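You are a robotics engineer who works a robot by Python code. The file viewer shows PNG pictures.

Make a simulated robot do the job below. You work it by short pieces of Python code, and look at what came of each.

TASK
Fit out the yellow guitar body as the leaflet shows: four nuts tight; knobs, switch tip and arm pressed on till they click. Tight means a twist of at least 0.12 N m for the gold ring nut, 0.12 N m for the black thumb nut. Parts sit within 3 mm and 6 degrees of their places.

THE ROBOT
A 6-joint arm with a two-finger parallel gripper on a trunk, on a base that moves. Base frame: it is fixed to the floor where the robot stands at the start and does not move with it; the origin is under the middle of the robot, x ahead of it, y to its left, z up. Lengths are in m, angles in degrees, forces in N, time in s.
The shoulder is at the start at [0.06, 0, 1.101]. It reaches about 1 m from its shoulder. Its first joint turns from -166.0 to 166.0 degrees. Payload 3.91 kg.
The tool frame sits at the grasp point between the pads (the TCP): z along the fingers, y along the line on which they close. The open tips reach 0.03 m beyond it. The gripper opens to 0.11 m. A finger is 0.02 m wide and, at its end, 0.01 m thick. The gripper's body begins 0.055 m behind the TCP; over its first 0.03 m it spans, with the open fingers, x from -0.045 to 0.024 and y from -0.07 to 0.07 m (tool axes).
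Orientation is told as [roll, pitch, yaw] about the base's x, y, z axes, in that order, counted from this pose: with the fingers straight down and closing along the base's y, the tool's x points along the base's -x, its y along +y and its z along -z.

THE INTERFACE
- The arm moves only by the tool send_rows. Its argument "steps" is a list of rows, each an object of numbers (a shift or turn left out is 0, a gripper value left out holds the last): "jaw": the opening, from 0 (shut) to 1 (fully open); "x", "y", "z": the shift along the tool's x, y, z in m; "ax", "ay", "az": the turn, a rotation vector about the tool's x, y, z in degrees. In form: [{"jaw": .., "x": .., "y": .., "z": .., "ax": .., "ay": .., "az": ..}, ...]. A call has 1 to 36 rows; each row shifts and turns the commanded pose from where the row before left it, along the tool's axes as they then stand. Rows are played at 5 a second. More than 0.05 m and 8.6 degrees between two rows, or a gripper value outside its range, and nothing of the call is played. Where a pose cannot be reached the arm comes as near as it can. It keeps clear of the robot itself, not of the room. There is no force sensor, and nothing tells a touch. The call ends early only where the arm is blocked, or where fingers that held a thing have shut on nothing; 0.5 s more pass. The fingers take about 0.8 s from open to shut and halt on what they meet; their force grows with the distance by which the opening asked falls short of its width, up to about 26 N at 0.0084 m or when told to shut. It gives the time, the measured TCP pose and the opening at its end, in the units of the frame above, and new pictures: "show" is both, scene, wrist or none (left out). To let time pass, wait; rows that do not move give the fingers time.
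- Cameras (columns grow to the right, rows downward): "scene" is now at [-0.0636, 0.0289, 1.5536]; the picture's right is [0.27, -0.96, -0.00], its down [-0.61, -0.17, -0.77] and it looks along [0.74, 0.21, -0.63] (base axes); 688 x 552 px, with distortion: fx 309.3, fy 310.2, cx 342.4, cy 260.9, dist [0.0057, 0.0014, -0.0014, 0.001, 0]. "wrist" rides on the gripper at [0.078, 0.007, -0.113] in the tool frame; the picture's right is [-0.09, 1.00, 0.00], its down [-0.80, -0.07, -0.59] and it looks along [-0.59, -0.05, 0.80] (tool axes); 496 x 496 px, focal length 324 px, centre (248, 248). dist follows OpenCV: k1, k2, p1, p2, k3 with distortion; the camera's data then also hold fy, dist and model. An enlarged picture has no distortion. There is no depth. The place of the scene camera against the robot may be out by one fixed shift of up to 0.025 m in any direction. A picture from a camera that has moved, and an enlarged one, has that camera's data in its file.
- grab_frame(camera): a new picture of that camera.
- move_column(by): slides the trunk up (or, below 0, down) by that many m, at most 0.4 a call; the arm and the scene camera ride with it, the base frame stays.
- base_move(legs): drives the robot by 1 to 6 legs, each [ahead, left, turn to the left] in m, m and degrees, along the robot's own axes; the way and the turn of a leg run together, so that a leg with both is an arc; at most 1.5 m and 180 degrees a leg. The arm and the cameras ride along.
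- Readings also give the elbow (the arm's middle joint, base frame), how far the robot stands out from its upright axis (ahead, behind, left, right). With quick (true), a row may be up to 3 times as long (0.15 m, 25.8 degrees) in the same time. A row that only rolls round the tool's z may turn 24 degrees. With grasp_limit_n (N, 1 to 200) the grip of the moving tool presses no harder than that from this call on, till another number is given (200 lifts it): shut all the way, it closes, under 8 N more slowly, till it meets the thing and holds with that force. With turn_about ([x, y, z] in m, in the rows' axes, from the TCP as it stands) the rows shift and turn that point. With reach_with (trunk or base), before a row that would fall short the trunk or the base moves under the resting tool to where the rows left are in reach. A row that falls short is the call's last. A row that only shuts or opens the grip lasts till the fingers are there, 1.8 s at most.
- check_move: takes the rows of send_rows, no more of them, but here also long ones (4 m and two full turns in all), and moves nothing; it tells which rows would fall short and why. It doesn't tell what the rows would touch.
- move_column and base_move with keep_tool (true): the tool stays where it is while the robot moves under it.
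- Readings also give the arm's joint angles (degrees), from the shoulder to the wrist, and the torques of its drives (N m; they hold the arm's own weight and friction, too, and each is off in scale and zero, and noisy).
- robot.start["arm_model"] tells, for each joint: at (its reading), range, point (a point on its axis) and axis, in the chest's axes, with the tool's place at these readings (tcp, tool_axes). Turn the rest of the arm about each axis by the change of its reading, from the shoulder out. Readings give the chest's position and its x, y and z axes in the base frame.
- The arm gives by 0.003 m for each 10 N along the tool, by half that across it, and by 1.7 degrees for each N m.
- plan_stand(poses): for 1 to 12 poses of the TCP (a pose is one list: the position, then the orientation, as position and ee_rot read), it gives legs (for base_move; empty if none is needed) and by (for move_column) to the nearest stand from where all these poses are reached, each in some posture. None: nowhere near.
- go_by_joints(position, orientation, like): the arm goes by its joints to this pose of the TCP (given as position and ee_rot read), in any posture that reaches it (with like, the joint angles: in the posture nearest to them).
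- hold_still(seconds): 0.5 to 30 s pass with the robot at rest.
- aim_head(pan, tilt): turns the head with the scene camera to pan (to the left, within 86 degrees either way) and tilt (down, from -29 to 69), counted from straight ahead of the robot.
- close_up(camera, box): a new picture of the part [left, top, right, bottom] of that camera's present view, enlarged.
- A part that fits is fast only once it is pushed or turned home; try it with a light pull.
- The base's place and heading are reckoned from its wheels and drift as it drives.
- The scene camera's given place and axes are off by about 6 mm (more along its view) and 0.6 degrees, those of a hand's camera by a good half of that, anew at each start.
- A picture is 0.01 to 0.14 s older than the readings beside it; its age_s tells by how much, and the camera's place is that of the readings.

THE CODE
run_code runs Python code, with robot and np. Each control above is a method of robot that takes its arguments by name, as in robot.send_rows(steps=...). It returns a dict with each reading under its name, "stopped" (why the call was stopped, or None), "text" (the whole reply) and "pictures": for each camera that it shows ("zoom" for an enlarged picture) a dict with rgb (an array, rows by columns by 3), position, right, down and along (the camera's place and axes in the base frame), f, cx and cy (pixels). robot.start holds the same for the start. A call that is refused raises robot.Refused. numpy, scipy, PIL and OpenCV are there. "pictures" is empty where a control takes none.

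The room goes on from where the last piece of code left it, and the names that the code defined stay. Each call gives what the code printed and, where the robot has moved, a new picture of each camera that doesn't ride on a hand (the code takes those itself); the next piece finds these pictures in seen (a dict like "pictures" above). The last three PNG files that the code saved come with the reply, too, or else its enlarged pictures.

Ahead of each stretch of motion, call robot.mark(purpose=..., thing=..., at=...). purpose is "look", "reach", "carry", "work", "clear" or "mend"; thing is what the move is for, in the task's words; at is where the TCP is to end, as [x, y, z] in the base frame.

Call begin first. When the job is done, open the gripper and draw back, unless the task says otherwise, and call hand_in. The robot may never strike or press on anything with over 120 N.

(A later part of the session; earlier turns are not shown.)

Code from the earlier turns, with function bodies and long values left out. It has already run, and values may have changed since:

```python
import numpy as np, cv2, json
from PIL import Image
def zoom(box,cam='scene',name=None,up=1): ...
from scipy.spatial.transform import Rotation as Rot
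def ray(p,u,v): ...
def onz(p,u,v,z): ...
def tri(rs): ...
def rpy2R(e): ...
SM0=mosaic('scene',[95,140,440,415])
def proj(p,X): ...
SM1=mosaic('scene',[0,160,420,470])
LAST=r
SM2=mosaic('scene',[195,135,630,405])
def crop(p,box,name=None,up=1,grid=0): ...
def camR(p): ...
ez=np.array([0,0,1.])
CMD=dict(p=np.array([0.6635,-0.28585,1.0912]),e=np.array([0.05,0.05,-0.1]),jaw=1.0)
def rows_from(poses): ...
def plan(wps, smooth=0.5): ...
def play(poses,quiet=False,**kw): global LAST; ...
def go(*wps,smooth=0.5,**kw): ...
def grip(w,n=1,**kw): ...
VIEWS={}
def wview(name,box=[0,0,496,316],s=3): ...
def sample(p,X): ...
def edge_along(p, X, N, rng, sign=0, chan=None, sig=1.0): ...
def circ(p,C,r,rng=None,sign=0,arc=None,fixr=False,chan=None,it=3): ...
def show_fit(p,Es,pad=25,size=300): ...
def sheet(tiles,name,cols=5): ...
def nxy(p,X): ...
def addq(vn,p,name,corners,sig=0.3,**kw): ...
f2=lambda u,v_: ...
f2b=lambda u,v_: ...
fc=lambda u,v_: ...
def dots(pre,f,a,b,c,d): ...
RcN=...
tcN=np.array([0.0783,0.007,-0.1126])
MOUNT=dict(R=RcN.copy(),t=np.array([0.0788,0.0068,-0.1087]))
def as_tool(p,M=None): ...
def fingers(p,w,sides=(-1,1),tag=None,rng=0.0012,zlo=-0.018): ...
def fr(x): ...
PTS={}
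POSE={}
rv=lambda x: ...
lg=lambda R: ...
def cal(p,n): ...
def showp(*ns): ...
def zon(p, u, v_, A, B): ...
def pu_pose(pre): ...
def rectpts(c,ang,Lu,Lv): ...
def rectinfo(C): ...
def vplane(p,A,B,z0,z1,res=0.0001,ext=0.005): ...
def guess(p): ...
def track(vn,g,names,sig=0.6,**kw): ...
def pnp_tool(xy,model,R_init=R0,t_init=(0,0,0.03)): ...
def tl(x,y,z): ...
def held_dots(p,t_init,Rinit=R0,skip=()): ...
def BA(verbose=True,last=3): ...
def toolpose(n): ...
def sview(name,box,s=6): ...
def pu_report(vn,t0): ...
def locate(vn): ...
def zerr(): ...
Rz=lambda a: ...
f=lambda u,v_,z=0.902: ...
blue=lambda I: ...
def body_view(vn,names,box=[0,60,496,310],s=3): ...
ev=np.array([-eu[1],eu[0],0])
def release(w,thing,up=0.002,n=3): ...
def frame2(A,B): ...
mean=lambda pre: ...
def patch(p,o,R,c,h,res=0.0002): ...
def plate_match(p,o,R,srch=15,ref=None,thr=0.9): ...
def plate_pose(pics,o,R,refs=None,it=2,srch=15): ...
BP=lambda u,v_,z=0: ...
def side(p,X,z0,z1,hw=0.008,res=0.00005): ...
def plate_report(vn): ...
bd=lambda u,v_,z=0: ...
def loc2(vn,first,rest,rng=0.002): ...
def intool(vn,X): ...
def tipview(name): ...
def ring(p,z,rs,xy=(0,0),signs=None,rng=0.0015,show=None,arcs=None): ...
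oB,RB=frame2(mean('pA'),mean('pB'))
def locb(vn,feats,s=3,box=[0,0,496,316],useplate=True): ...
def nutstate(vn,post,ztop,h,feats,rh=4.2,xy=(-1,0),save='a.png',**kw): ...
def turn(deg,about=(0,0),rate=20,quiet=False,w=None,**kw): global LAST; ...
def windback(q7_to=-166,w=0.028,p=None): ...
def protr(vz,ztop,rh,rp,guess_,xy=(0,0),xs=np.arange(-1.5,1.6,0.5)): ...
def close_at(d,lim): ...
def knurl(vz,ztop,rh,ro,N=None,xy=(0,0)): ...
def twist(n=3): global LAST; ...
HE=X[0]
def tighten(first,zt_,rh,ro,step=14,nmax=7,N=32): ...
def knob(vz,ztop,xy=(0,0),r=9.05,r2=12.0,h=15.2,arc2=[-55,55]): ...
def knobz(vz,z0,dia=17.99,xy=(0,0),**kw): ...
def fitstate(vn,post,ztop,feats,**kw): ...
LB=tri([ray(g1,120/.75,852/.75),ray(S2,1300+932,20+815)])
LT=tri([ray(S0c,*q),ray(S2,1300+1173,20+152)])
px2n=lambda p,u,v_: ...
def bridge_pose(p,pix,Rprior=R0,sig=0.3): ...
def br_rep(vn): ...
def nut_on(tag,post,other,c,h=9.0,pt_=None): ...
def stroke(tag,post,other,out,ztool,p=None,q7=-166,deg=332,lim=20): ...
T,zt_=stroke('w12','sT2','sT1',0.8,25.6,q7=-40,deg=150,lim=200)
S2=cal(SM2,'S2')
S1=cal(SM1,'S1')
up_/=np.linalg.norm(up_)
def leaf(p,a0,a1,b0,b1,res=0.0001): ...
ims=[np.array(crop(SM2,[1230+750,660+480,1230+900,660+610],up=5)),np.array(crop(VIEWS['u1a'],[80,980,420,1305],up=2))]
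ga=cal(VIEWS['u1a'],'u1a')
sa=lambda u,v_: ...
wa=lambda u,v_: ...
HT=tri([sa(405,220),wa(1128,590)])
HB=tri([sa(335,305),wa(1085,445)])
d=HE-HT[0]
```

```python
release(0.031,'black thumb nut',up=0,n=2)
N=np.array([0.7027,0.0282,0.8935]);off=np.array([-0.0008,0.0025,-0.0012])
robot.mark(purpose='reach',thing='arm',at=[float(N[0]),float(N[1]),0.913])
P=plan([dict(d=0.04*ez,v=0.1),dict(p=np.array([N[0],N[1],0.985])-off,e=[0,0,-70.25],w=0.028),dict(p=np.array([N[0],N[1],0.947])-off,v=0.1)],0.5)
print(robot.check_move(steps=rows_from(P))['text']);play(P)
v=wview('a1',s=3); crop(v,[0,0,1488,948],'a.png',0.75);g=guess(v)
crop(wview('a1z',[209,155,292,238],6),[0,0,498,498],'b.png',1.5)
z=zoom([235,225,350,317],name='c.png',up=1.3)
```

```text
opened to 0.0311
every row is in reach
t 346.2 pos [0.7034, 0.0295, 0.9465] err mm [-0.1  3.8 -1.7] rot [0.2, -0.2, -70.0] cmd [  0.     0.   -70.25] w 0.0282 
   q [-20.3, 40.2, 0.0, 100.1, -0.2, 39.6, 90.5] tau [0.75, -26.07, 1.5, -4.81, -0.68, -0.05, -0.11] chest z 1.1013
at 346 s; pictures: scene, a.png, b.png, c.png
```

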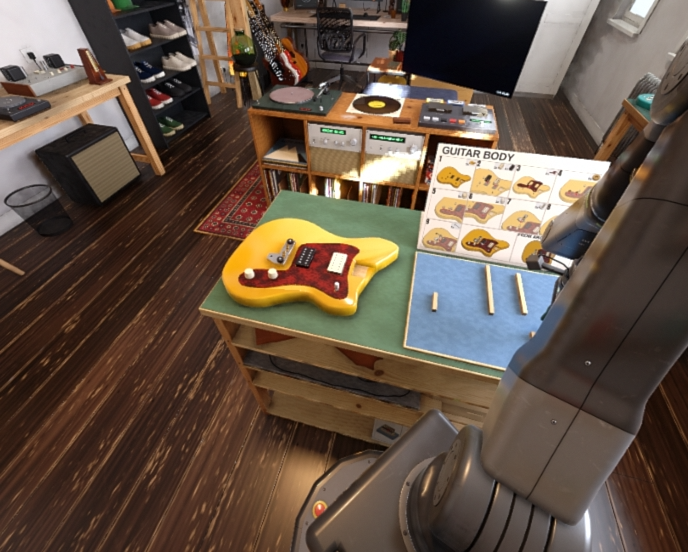

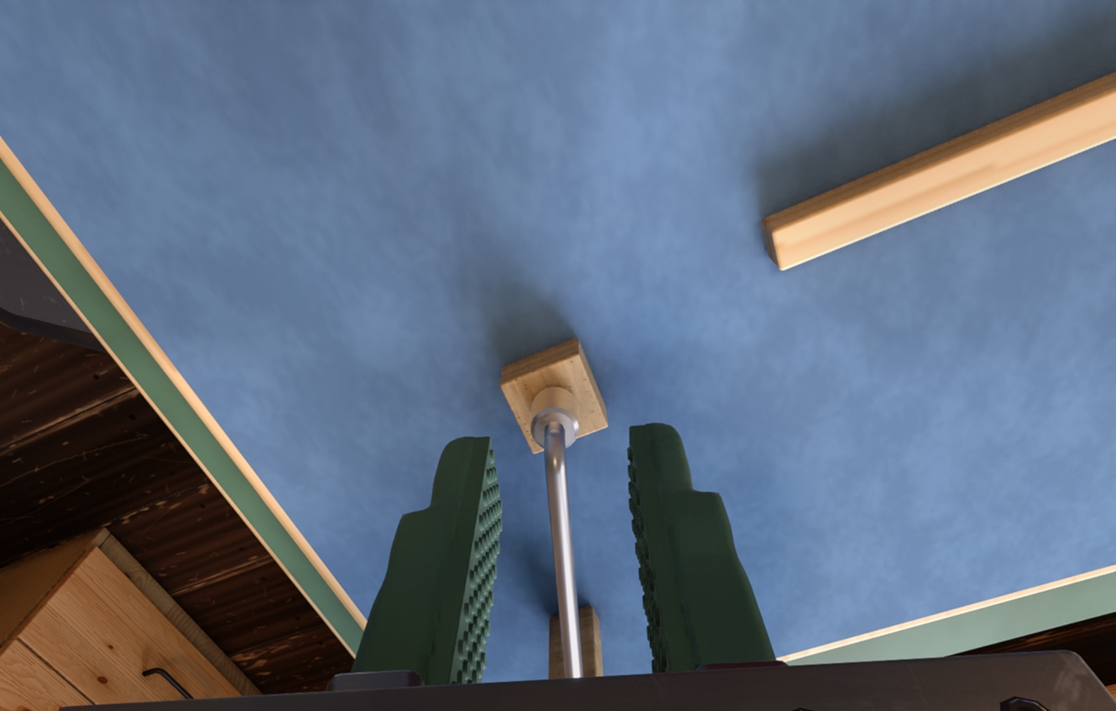

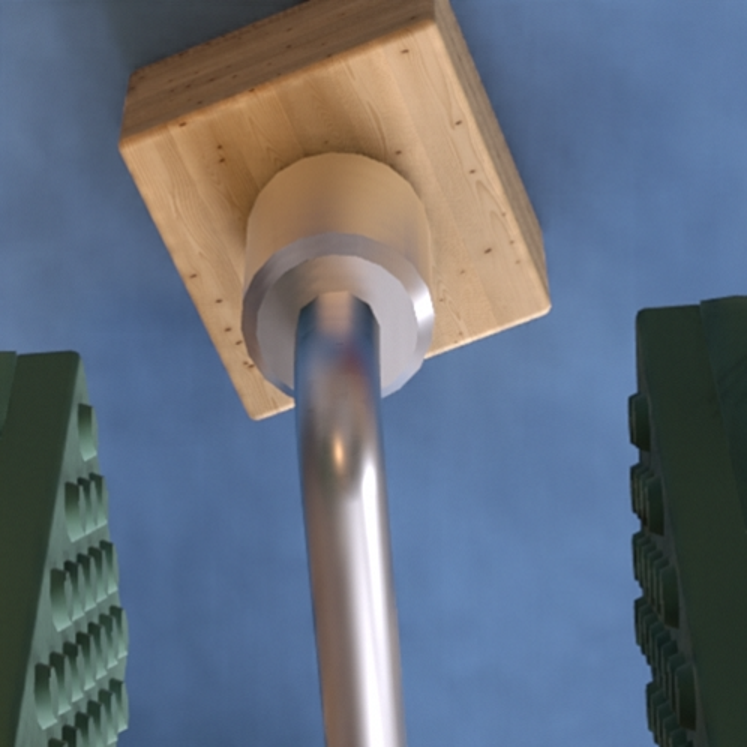

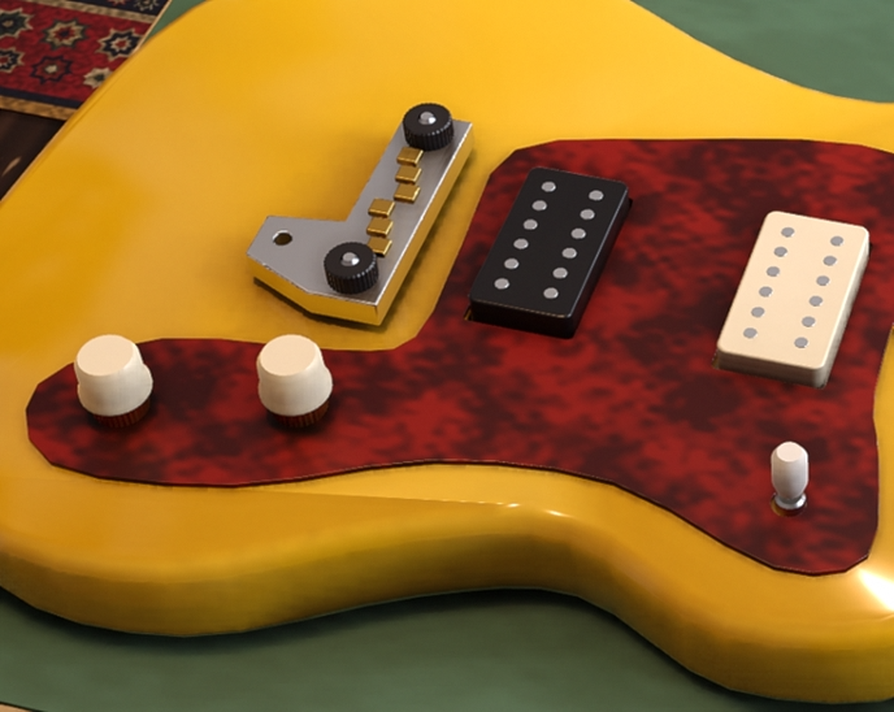

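```python
def avgpose(vn):
    p=VIEWS[vn];Rr=Rot.from_matrix([rpy2R(p['rot']),camR(p)@RcN.T]).mean().as_matrix();pr=(p['tcp']+p['position']-Rr@tcN)/2;POSE[vn]=(Rr@MOUNT['R'],pr+Rr@MOUNT['t']);return cal(p,vn)
gz=avgpose('a1z');g=avgpose('a1')
C1,r1,e1,E1=circ(gz,onz(gz,337/1.5,325/1.5,0.893),0.005,rng=0.0003,arc=[110-130,110+130])
C2,r2,e2,E2=circ(ga,onz(ga,80+(1132-750)/2,980+592/2,0.893),0.005,rng=0.0005,arc=[-70,75],fixr=True)
X=tri([(p['position'],(C-p['position'])/np.linalg.norm(C-p['position'])) for p,C in((gz,C1),(ga,C2))]);print(X,r1*np.linalg.norm(X[0]-gz['position'])/np.linalg.norm(C1-gz['position']),e1,e2)
HUB=onz(gz,*proj(gz,C1),X[0][2]);tt=intool('a1z',HUB);print(tt)
Cf,rf,ef,Ef=circ(gz,HUB-0.012*ez,0.006,rng=0.0008,arc=[110-60,110+60],fixr=True);print((Cf-HUB)*1000,ef)
T=show_fit(gz,[np.vstack([E1,Ef])])+show_fit(ga,[E2])
for vn in('u4','w4','w10','w11','w12'):
    p=cal(VIEWS[vn],vn);C0_=BP(-25.7,135.5,13.4);q=proj(p,C0_)
    C,r_,e,E=circ(p,C0_,0.0034,rng=0.0008,sign=1);print(vn,RB.T@(C-oB)*1000,r_,e);T+=show_fit(p,[E],pad=10)
sheet(T,'a.png',4)
```

```text
(array([0.7024, 0.028 , 0.8949]), [0.000559215364547119, 0.0005592153645471281]) 0.004959003671961128 0.2419406265093502 0.10822792248217789
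[-1.5234 -2.1595 52.4328]
[ -0.0598   0.3281 -12.    ] 0.2049352920722557
u4 [-25.5317 134.986   13.4   ] 0.0035400805278223194 0.3990158369910054
w4 [-25.4818 135.3139  13.4   ] 0.003131297753986516 0.2831882230135844
w10 [-25.4902 135.2796  13.4   ] 0.003100109583596637 0.22958822606808177
w11 [-25.5665 135.2064  13.4   ] 0.0030983179387420756 0.20098978197270567
w12 [-25.593  135.2539  13.4   ] 0.002998751048587485 0.27156820442853585
at 346 s; pictures: a.png
```

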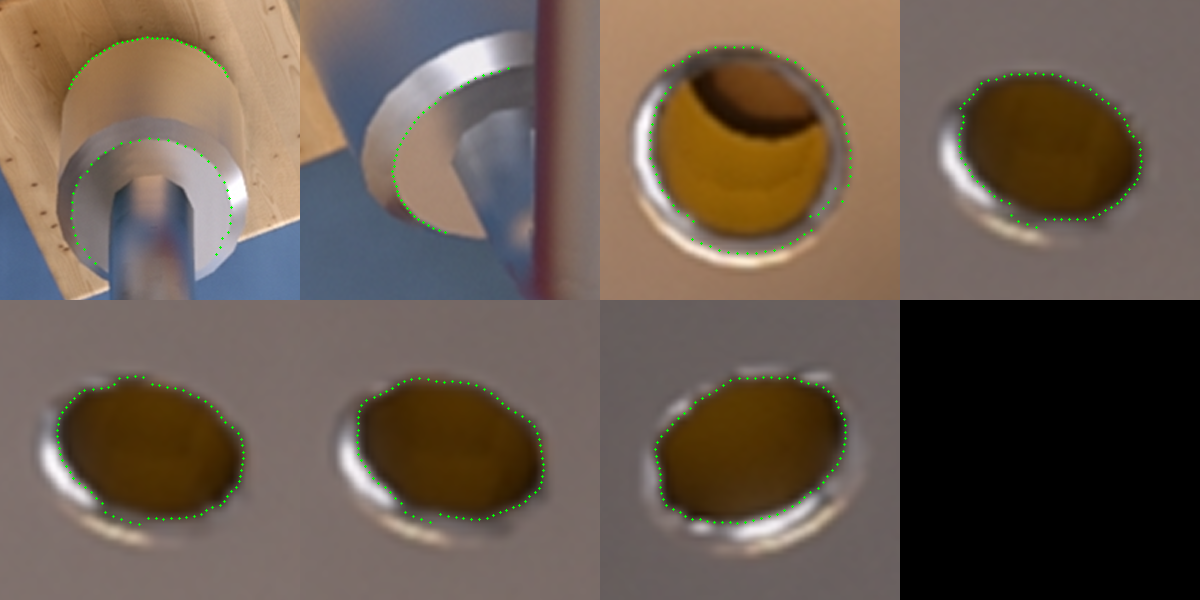

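```python
PTS['sock']=BP(-25.55,135.25,13.85)
go(dict(d=tl(tt[0]*.9,tt[1]*.9,8),yaw=-70.45,v=0.04),dict(d=tl(0,0,tt[2]-20.5-8),w=0.024,v=0.05),smooth=0.4)
def hub(vz,z0,xy=(0,0),dia=None):
    q=as_tool(VIEWS[vz]);arc=[-135,135]
    C,r_,e,E=min([circ(q,np.array([xy[0]+dx,xy[1]+dy,z0])*1e-3,0.00497,rng=0.0003,arc=arc,fixr=True,it=2) for dx in np.arange(-2,2.1,0.4) for dy in np.arange(-1.6,1.7,0.4)],key=lambda t:t[2])
    C,r_,e,E=circ(q,C,r_,rng=0.0002,arc=arc)
    Cf,rf,ef,Ef=circ(q,C+[0,0,0.0125],0.006,rng=0.0008,arc=[-60,60],fixr=True)
    print(vz,'hub top',np.round(C*1000,2),'dia',round(2000*r_,3),round(e,2),'foot',np.round(Cf*1000,2),round(ef,2))
    return C*1000,Cf*1000,show_fit(q,[np.vstack([E,Ef])],pad=60,size=450)
def rod(vz,C,h=9.5):
    q=as_tool(VIEWS[vz]);xs=np.linspace(-14,-36,30);out=[];Es=[]
    for sg in(-1,1):
        X=(C+np.c_[xs,0*xs+sg*2.45,-h+0.05*(xs+10)])*1e-3;o,w=edge_along(q,X,np.tile([0,sg,0.],(30,1)),0.001);E=X+o[:,None]*[0,sg,0];out.append(E[:,1]*1000);Es.append(E)
    m=np.mean(out,0);print('rod angle from hub',np.degrees(np.arctan2(np.median(m[-10:])-C[1],-np.median(xs[-10:]))),'slope',-np.degrees(np.polyfit(xs,m,1)[0]),'width',np.median(out[1]-out[0]))
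    return show_fit(q,[np.vstack(Es)],pad=60,size=450)
v=wview('a2z',[209,165,292,305],6);avgpose('a2z');z0=intool('a2z',HUB)[2];c,cf,T=hub('a2z',z0);T+=rod('a2z',c);sheet(T,'a.png');crop(v,[0,0,498,840],'b.png')
```

```text
t 347.6 pos [0.7025, 0.0274, 0.9144] err mm [ 0.4  3.6 -1.9] rot [-0.2, -0.1, -70.0] cmd [  0.     0.   -70.45] w 0.0242 
   q [-20.0, 44.1, 0.0, 100.7, -0.2, 35.2, 90.2] tau [0.4, -27.09, 1.64, -4.21, -0.59, -0.16, -0.04] chest z 1.1013
a2z hub top [ 1.06 -0.32 20.59] dia 9.916 0.2 foot [ 1.22 -0.29 33.09] 0.22
rod angle from hub -1.2179394451707937 slope -0.7429215005760296 width 4.1746218996662
at 348 s; pictures: scene, a.png, b.png
```

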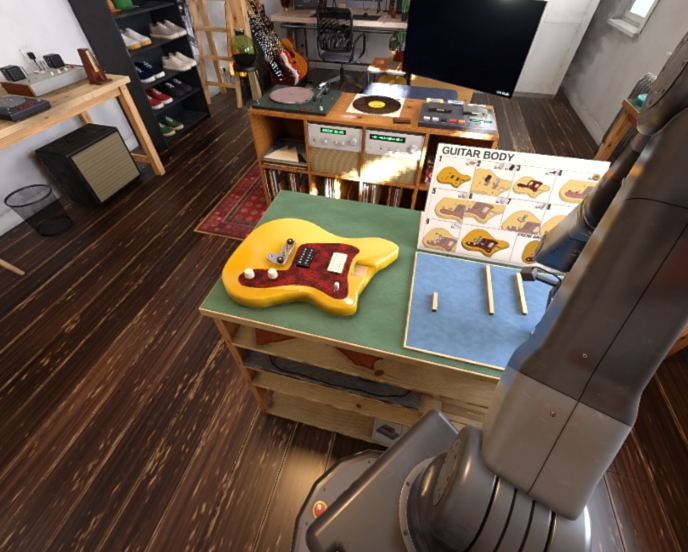

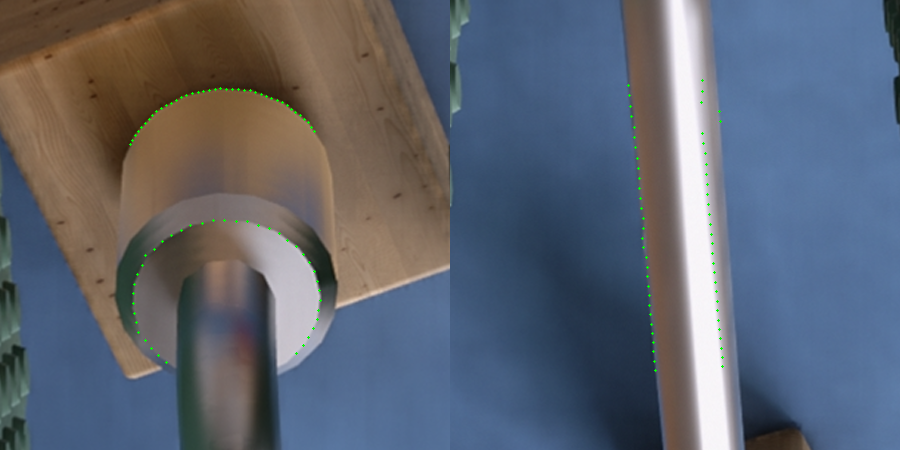

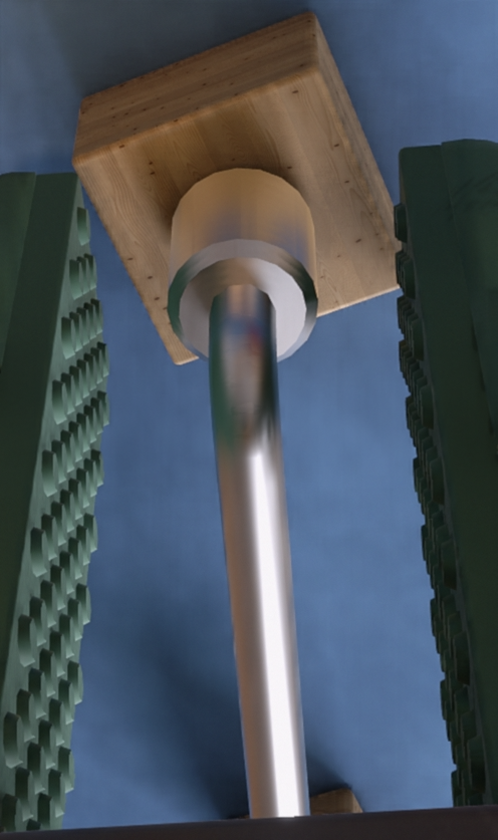

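```python
grip(0,grasp_limit_n=200)
v=wview('a3z',[209,165,292,305],6);c,cf,T=hub('a3z',20.6);T+=rod('a3z',c)
assert 0.009<LAST['grip_width']<0.014
T_=PTS['sock']
robot.mark(purpose='carry',thing='arm',at=[float(T_[0]),float(T_[1]),0.949])
go(dict(d=0.035*ez,v=0.04),smooth=0.4)
v=wview('a4z',[209,165,292,305],6);c,cf,T2=hub('a4z',20.6);T2+=rod('a4z',c);sheet(T+T2,'a.png',4)
sheet([VIEWS[n]['rgb'] for n in('a3z','a4z')],'b.png')
```

```text
t 348.4 pos [0.703, 0.0275, 0.9153] err mm [ 0.9  3.7 -1. ] rot [-0.3, -0.1, -70.0] cmd [  0.     0.   -70.45] w 0.0106 
   q [-20.0, 44.2, 0.0, 100.7, -0.2, 35.2, 90.2] tau [0.57, -27.68, 1.73, -3.81, -0.53, -0.07, 0.03] chest z 1.1013
a3z hub top [ 0.75  0.03 20.6 ] dia 10.019 0.23 foot [ 1.11 -0.13 33.1 ] 0.22
rod angle from hub -1.3122752927212378 slope -0.5768176794780815 width 4.305369380595314
t 350.2 pos [0.7027, 0.0259, 0.9497] err mm [ 0.6  2.1 -1.6] rot [-0.3, -0.1, -70.0] cmd [  0.     0.   -70.45] w 0.0106 
   q [-19.9, 39.7, 0.0, 100.1, -0.2, 40.3, 90.0] tau [0.81, -26.16, 1.64, -4.29, -0.64, -0.14, -0.05] chest z 1.1013
a4z hub top [ 0.75  0.02 20.6 ] dia 10.017 0.2 foot [ 1.07 -0.13 33.1 ] 0.21
rod angle from hub -0.6604550505663004 slope -1.0445056974516642 width 5.342783010602698
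at 350 s; pictures: scene, a.png, b.png
```

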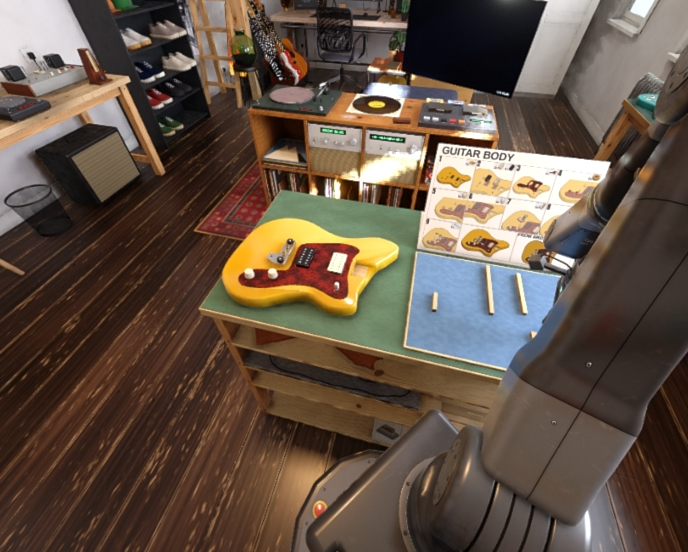

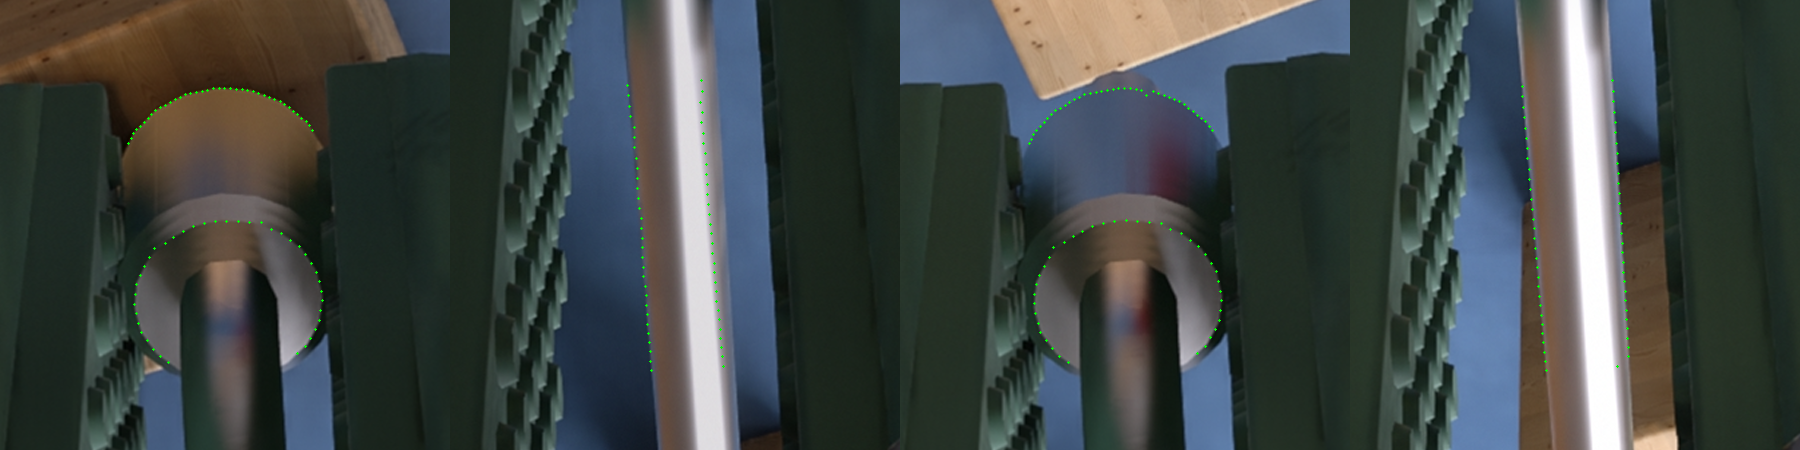

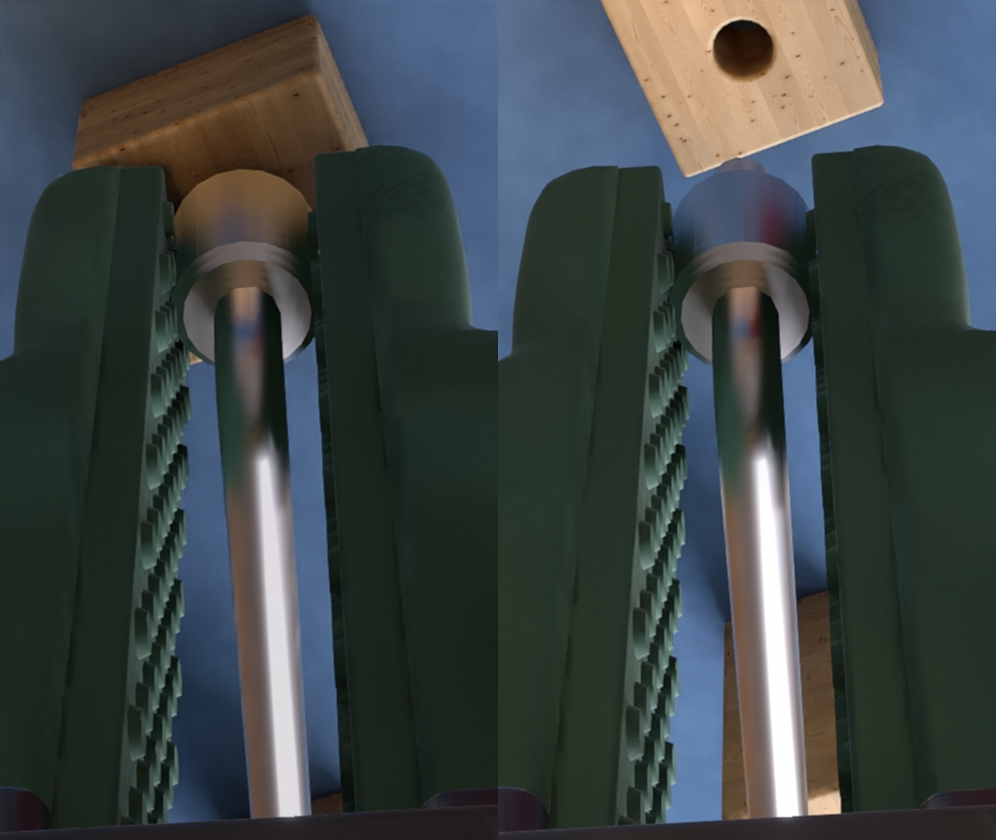

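```python
off=np.array([-0.0017,0.0022,-0.0014]);Tt=T_-tl(1.25,-0.22,0)
P=plan([dict(d=0.04*ez,v=0.1),dict(p=np.array([Tt[0],Tt[1],0.998])-off,e=[0,0.0,-70.0],v=0.18),dict(p=Tt+0.047*ez-off,v=0.05)],0.7)
print(len(P),robot.check_move(steps=rows_from(P))['text'])
play(P)
g=locb('a5',['sT2']);crop(g,[0,0,1488,948],'b.png',0.75);pt_=intool('a5',PTS['sock']);print(pt_)
v=wview('a5z',[209,155,292,305],6);c,cf,T=hub('a5z',20.6);T+=rod('a5z',c);crop(v,[0,0,498,600],'a.png',1.5)
z=zoom([240,215,330,287],name='c.png',up=1.3)
```

```text
28 every row is in reach
t 356.8 pos [0.3319, 0.5993, 0.9591] err mm [-3.2  1.5 -4.7] rot [-0.2, -0.2, -70.0] cmd [  0.   0. -70.] w 0.0106 
   q [-90.6, 59.8, 0.0, 54.3, 0.1, 66.0, 160.6] tau [0.55, -40.31, 0.96, -6.68, -1.05, -0.09, -0.12] chest z 1.1006
8 a5 tcp [333.45 600.13 960.97] true-read [1.36 1.13 0.71] true-cmd [-1.65  2.36 -2.86] rot [ -0.06  -0.24 -70.11] maxres 2.7
    sT2 seen at [-0.04 -0.01] r 2.07 e 0.06
[ 1.3056 -0.2588 45.5396]
a5z hub top [ 0.77 -0.   20.6 ] dia 10.011 0.27 foot [ 1.12 -0.1  33.1 ] 0.36
rod angle from hub -0.8083212559143126 slope -0.9513992359191634 width 5.346208543679778
at 357 s; pictures: scene, b.png, a.png, c.png
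```

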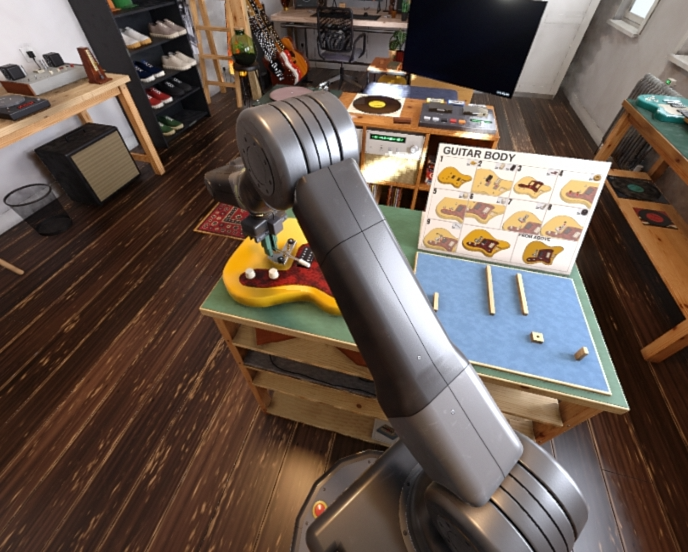

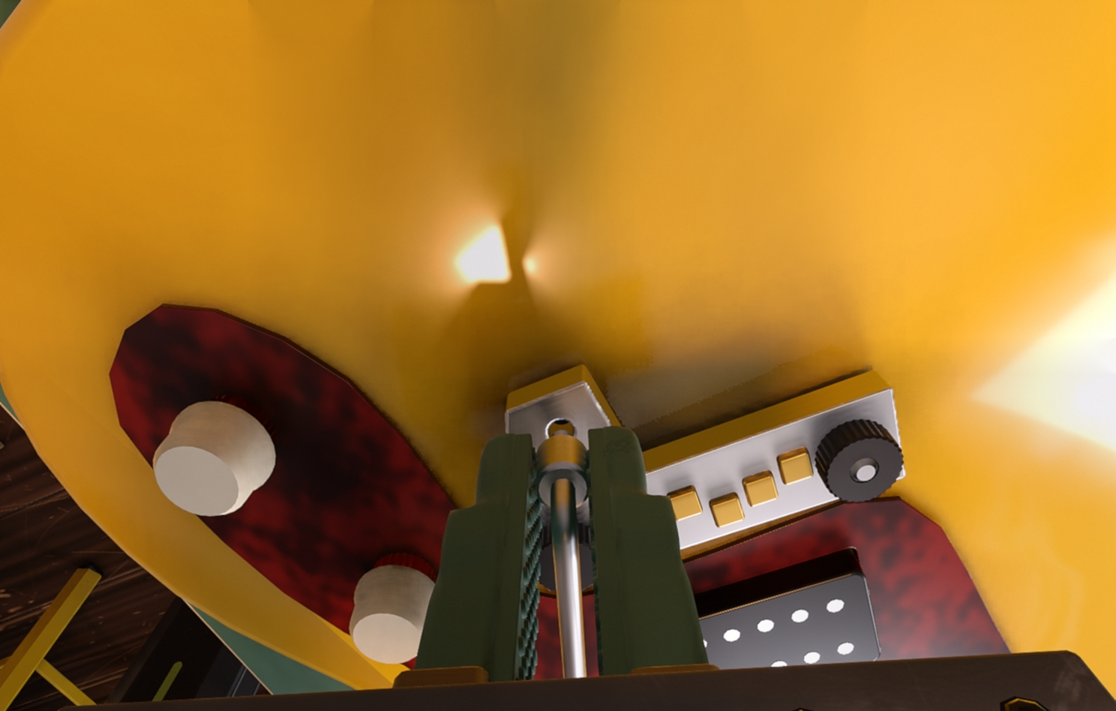

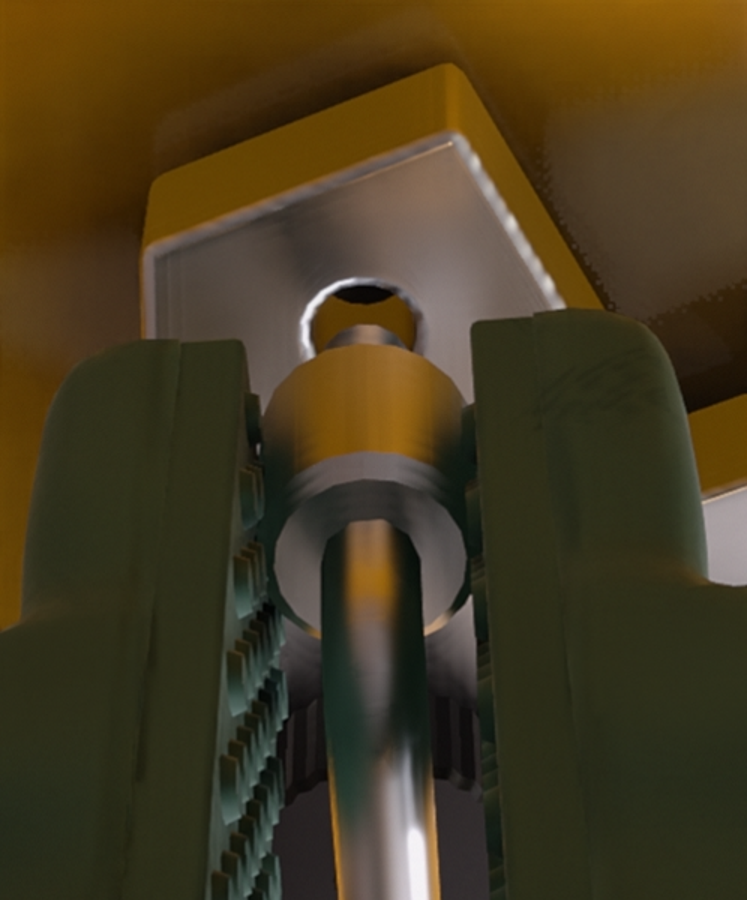

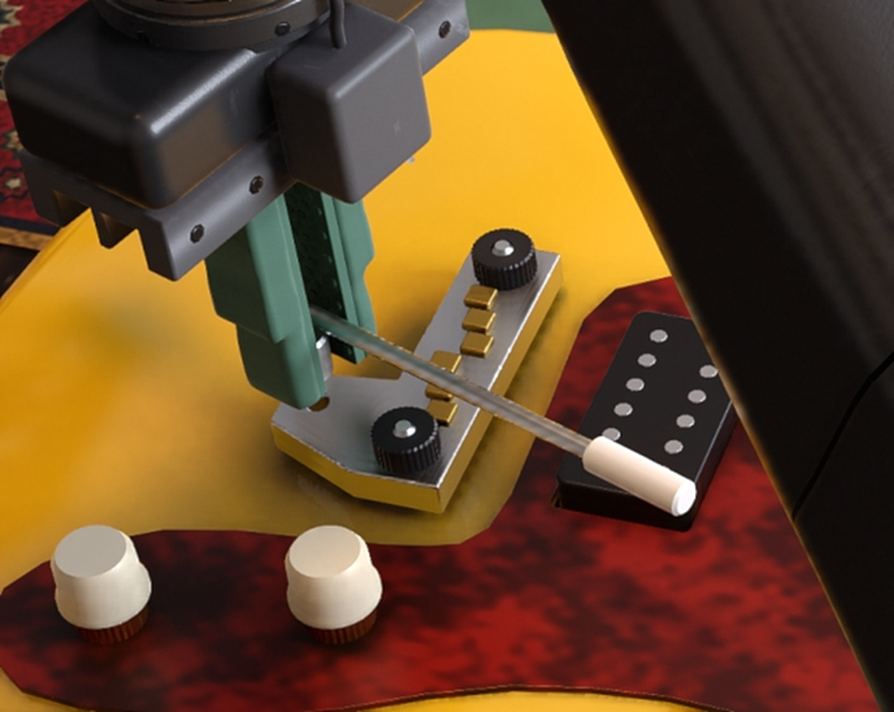

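```python
def armstate(vn):
    g=locb(vn,['sT2']);pt_=intool(vn,PTS['sock']);v=wview(vn+'z',[209,165,292,305],6);c,cf,T=hub(vn+'z',20.6);rod(vn+'z',c);crop(v,[0,0,498,600],'a.png',1.3)
    print('socket in tool',pt_,'hub foot over bridge',round(pt_[2]-cf[2],2));return pt_,c,cf
go(dict(d=tl(0,0,6.5),yaw=-69.5,v=0.01),smooth=0.2)
pt_,c,cf=armstate('a6')
if pt_[2]-cf[2]<7.8:
    robot.mark(purpose='work',thing='arm',at=[float(Tt[0]),float(Tt[1]),0.949])
    go(dict(d=tl((pt_[0]-1.2)*.5,(pt_[1]+0.15)*.5,pt_[2]-cf[2]+2.0),v=0.012),smooth=0.2)
    pt_,c,cf=armstate('a7')
z=zoom([240,215,330,287],name='c.png',up=1.3)
```

```text
t 358.3 pos [0.3321, 0.5982, 0.9552] err mm [-3.   0.4 -2.1] rot [-0.1, -0.1, -69.5] cmd [  0.    0.  -69.5] w 0.0106 
   q [-90.6, 60.3, 0.0, 54.3, 0.0, 65.5, 160.1] tau [1.27, -39.4, 1.29, -7.22, -0.99, -0.08, -0.08] chest z 1.1006
8 a6 tcp [333.41 600.09 956.02] true-read [1.14 1.18 0.15] true-cmd [-1.7   2.32 -1.3 ] rot [  0.04  -0.2  -69.61] maxres 2.4
    sT2 seen at [-0.06 -0.14] r 2.08 e 0.08
a6z hub top [ 0.77 -0.01 20.6 ] dia 10.005 0.25 foot [ 1.15 -0.11 33.1 ] 0.36
rod angle from hub -1.2673045795490194 slope -1.7086282997574578 width 5.333954958176117
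socket in tool [ 1.2839 -0.2763 40.5974] hub foot over bridge 7.5
t 359.4 pos [0.3323, 0.5998, 0.9496] err mm [-2.7  2.   1.8] rot [0.0, -0.1, -69.5] cmd [  0.    0.  -69.5] w 0.0106 
   q [-90.7, 60.9, 0.0, 54.3, -0.1, 64.9, 160.1] tau [1.55, -31.47, 1.07, -5.46, -0.48, -0.63, -0.11] chest z 1.1007
7 a7 tcp [333.06 600.12 949.81] true-read [0.96 0.74 0.11] true-cmd [-1.97  2.33  1.99] rot [  0.12  -0.16 -69.59] maxres 1.9
    sT2 seen at [-0.03 -0.15] r 2.08 e 0.07
a7z hub top [ 0.75 -0.06 20.6 ] dia 10.007 0.23 foot [ 1.11 -0.06 33.1 ] 0.28
rod angle from hub -1.5354142482378343 slope -1.7933804068053374 width 4.719821276422323
socket in tool [ 1.0913  0.0013 34.3869] hub foot over bridge 1.29
at 359 s; pictures: scene, a.png, c.png
```

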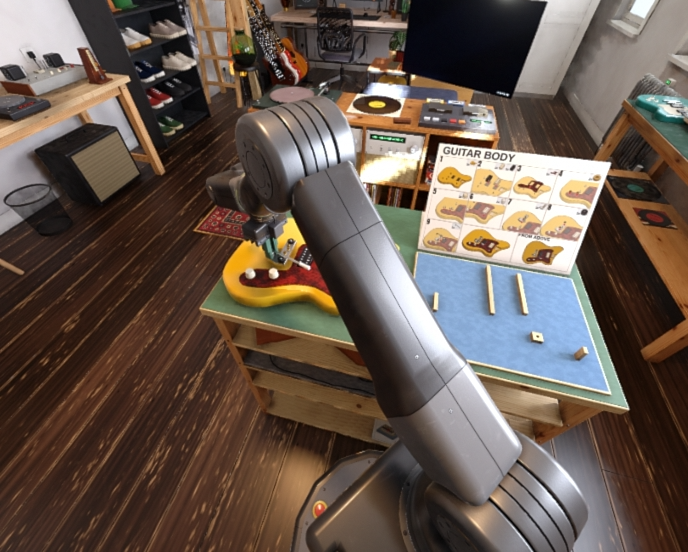

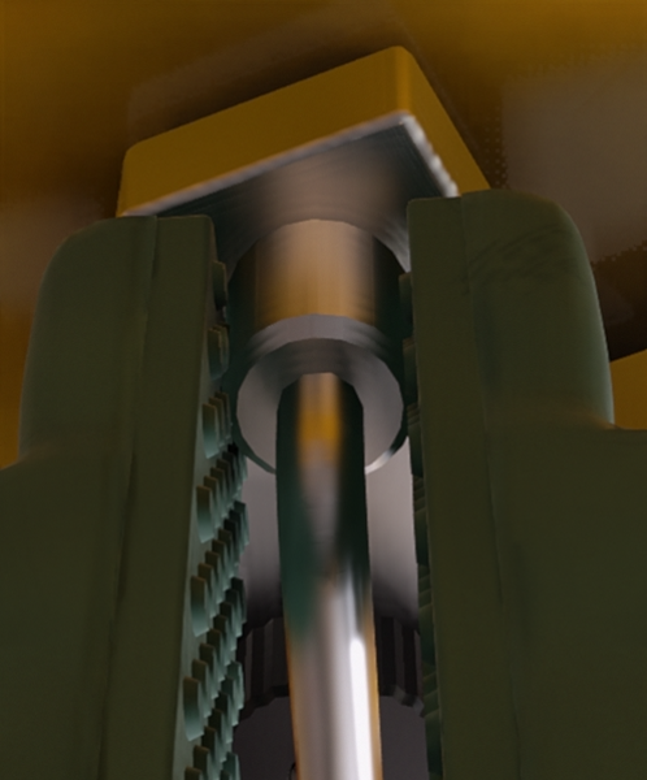

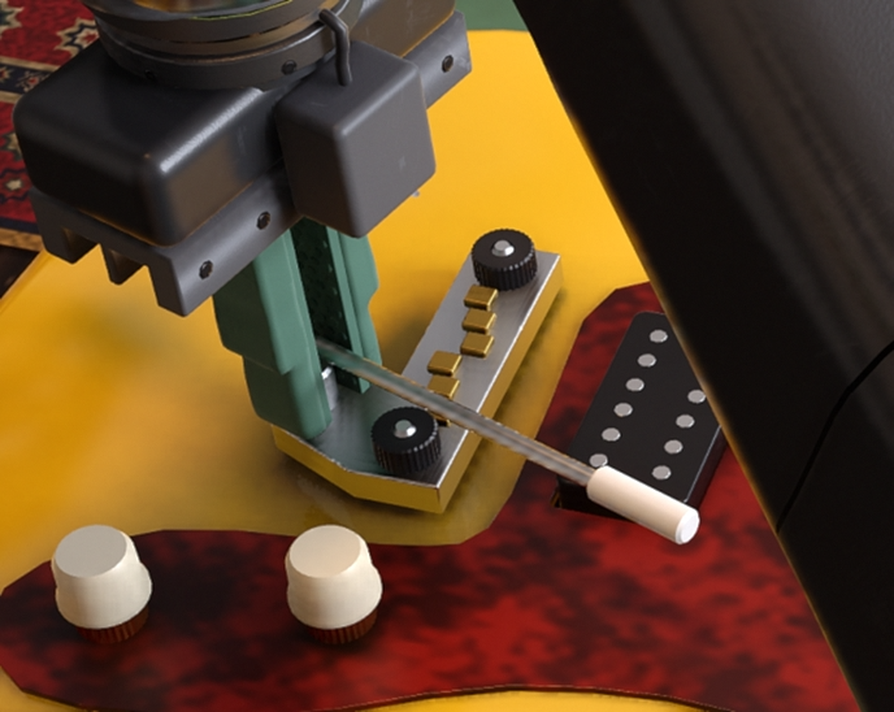

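```python
go(dict(d=tl(0,0,3.3),v=0.012),smooth=0.2)
pt_,c,cf=armstate('a8')
z=zoom([240,215,330,287],name='c.png',up=1.3)
```

```text
t 360.3 pos [0.3323, 0.5997, 0.9496] err mm [-2.7  1.9  5.1] rot [0.1, 0.0, -69.4] cmd [  0.    0.  -69.5] w 0.0106 
   q [-90.7, 60.9, 0.0, 54.3, -0.1, 64.6, 160.1] tau [-0.04, -24.52, 1.51, -3.58, 0.01, -0.59, -0.07] chest z 1.1008
7 a8 tcp [333.05 600.05 949.69] true-read [ 0.92  0.73 -0.39] true-cmd [-1.99  2.26  5.17] rot [  0.18  -0.   -69.5 ] maxres 1.8
    sT2 seen at [-0.04 -0.06] r 2.07 e 0.08
a8z hub top [ 0.75 -0.06 20.6 ] dia 10.019 0.23 foot [ 1.06 -0.06 33.1 ] 0.29
rod angle from hub -1.6289335373109168 slope -1.8903207439709788 width 4.73166544850919
socket in tool [ 1.0571  0.0076 34.272 ] hub foot over bridge 1.17
at 360 s; pictures: scene, a.png, c.png
```

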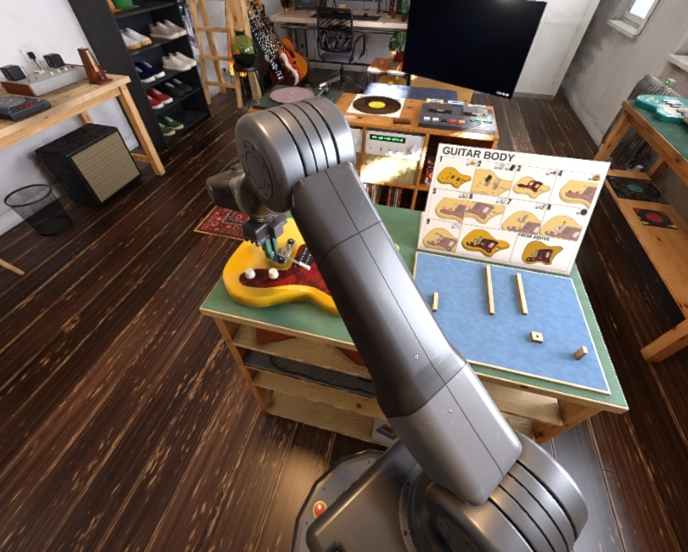

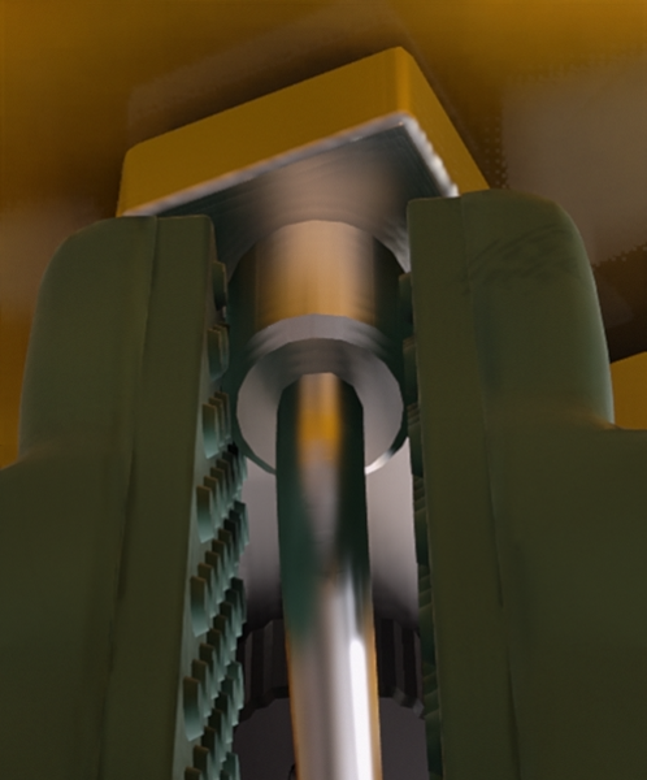

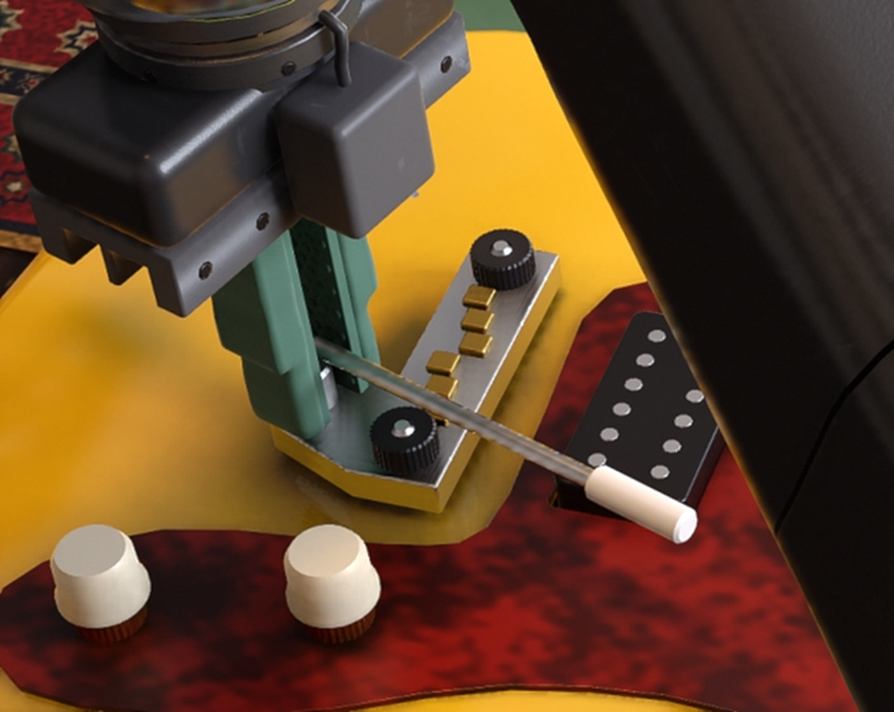

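```python
Rt,pt=toolpose('a8')
go(dict(p=np.r_[CMD['p'][:2],pt[2]+0.0038],v=0.02),smooth=0.3)
pt_,c,cf=armstate('a9')
```

```text
t 361.3 pos [0.3323, 0.5998, 0.9496] err mm [-2.7  2.  -3.9] rot [0.0, -0.1, -69.4] cmd [  0.    0.  -69.5] w 0.0106 
   q [-90.6, 60.6, 0.0, 54.7, 0.0, 64.6, 160.0] tau [1.34, -42.25, 0.74, -8.54, -1.61, -0.28, 0.04] chest z 1.0999
7 a9 tcp [333.09 600.12 949.65] true-read [0.41 0.42 0.19] true-cmd [-1.95  2.33 -3.85] rot [  0.07  -0.09 -69.47] maxres 1.3
    sT2 seen at [-0.06 -0.02] r 2.07 e 0.08
a9z hub top [ 0.73 -0.07 20.6 ] dia 10.021 0.21 foot [ 1.04 -0.08 33.1 ] 0.24
rod angle from hub -1.6769477149283425 slope -2.036505236939823 width 4.747988746341954
socket in tool [ 1.0566  0.0104 34.2233] hub foot over bridge 1.12
at 361 s; pictures: scene, a.png
```

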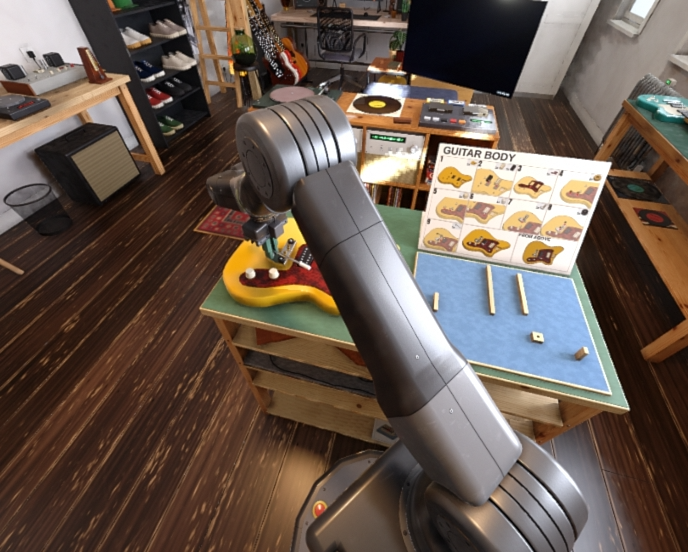

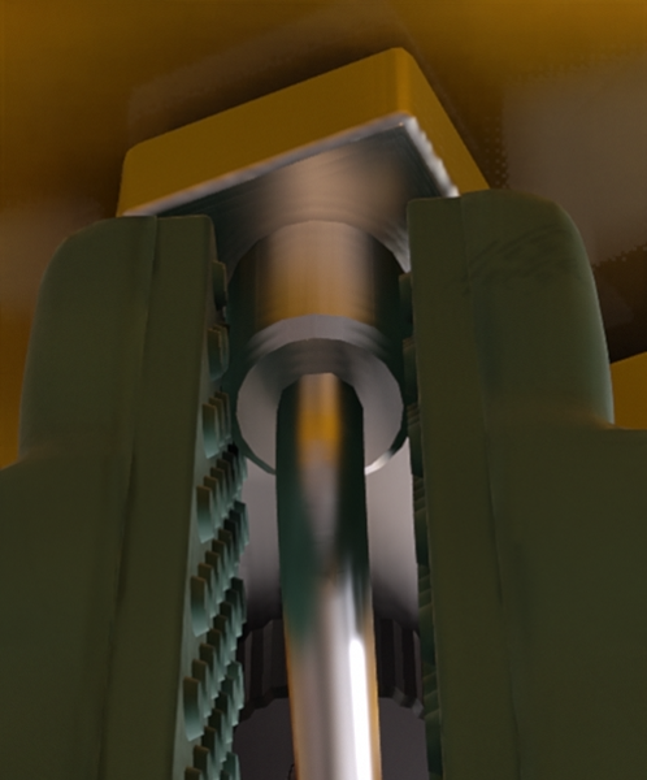

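```python
go(dict(d=tl(0,0,-1.1),v=0.01),smooth=0.1)
pt_,c,cf=armstate('a10')
assert pt_[2]-cf[2]<1.5
release(0.03,'arm',up=-0.003,n=3)
end=np.array([0.50,0.33,1.10])
robot.mark(purpose='clear',thing='guitar body',at=end.tolist())
P=plan([dict(d=0.06*ez,v=0.08),dict(p=end,e=[0,0,-10],w=0.11)],0.6)
print(robot.check_move(steps=rows_from(P))['text']);play(P)
sF=sview('SF',[215,205,405,325]);crop(sF,[0,0,1140,720],'a.png',1.3)
```

```text
t 361.8 pos [0.3323, 0.5998, 0.9496] err mm [-2.7  2.  -5. ] rot [0.0, -0.1, -69.4] cmd [  0.    0.  -69.5] w 0.0106 
   q [-90.6, 60.6, 0.0, 54.7, 0.0, 64.7, 160.0] tau [1.96, -47.02, 1.5, -8.52, -1.82, -0.43, -0.03] chest z 1.1
7 a10 tcp [333.09 600.15 949.7 ] true-read [0.42 0.41 0.23] true-cmd [-1.95  2.36 -4.9 ] rot [  0.05  -0.11 -69.46] maxres 1.3
    sT2 seen at [-0.04 -0.04] r 2.07 e 0.08
a10z hub top [ 0.72 -0.07 20.6 ] dia 10.02 0.26 foot [ 1.05 -0.07 33.1 ] 0.27
rod angle from hub -1.6850320561134884 slope -1.9435376544090674 width 4.7293410190313585
socket in tool [ 1.0426  0.009  34.2748] hub foot over bridge 1.17
opened to 0.0297
every row is in reach
t 366.6 pos [0.4983, 0.3337, 1.0973] err mm [-1.7  3.7 -2.7] rot [0.0, -0.1, -9.8] cmd [  0.   0. -10.] w 0.1085 
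   q [-68.4, 26.4, 0.0, 90.1, 0.1, 63.5, 78.2] tau [-0.03, -21.47, 0.94, -6.5, -0.98, -0.27, -0.03] chest z 1.1002
at 367 s; pictures: scene, a.png
```

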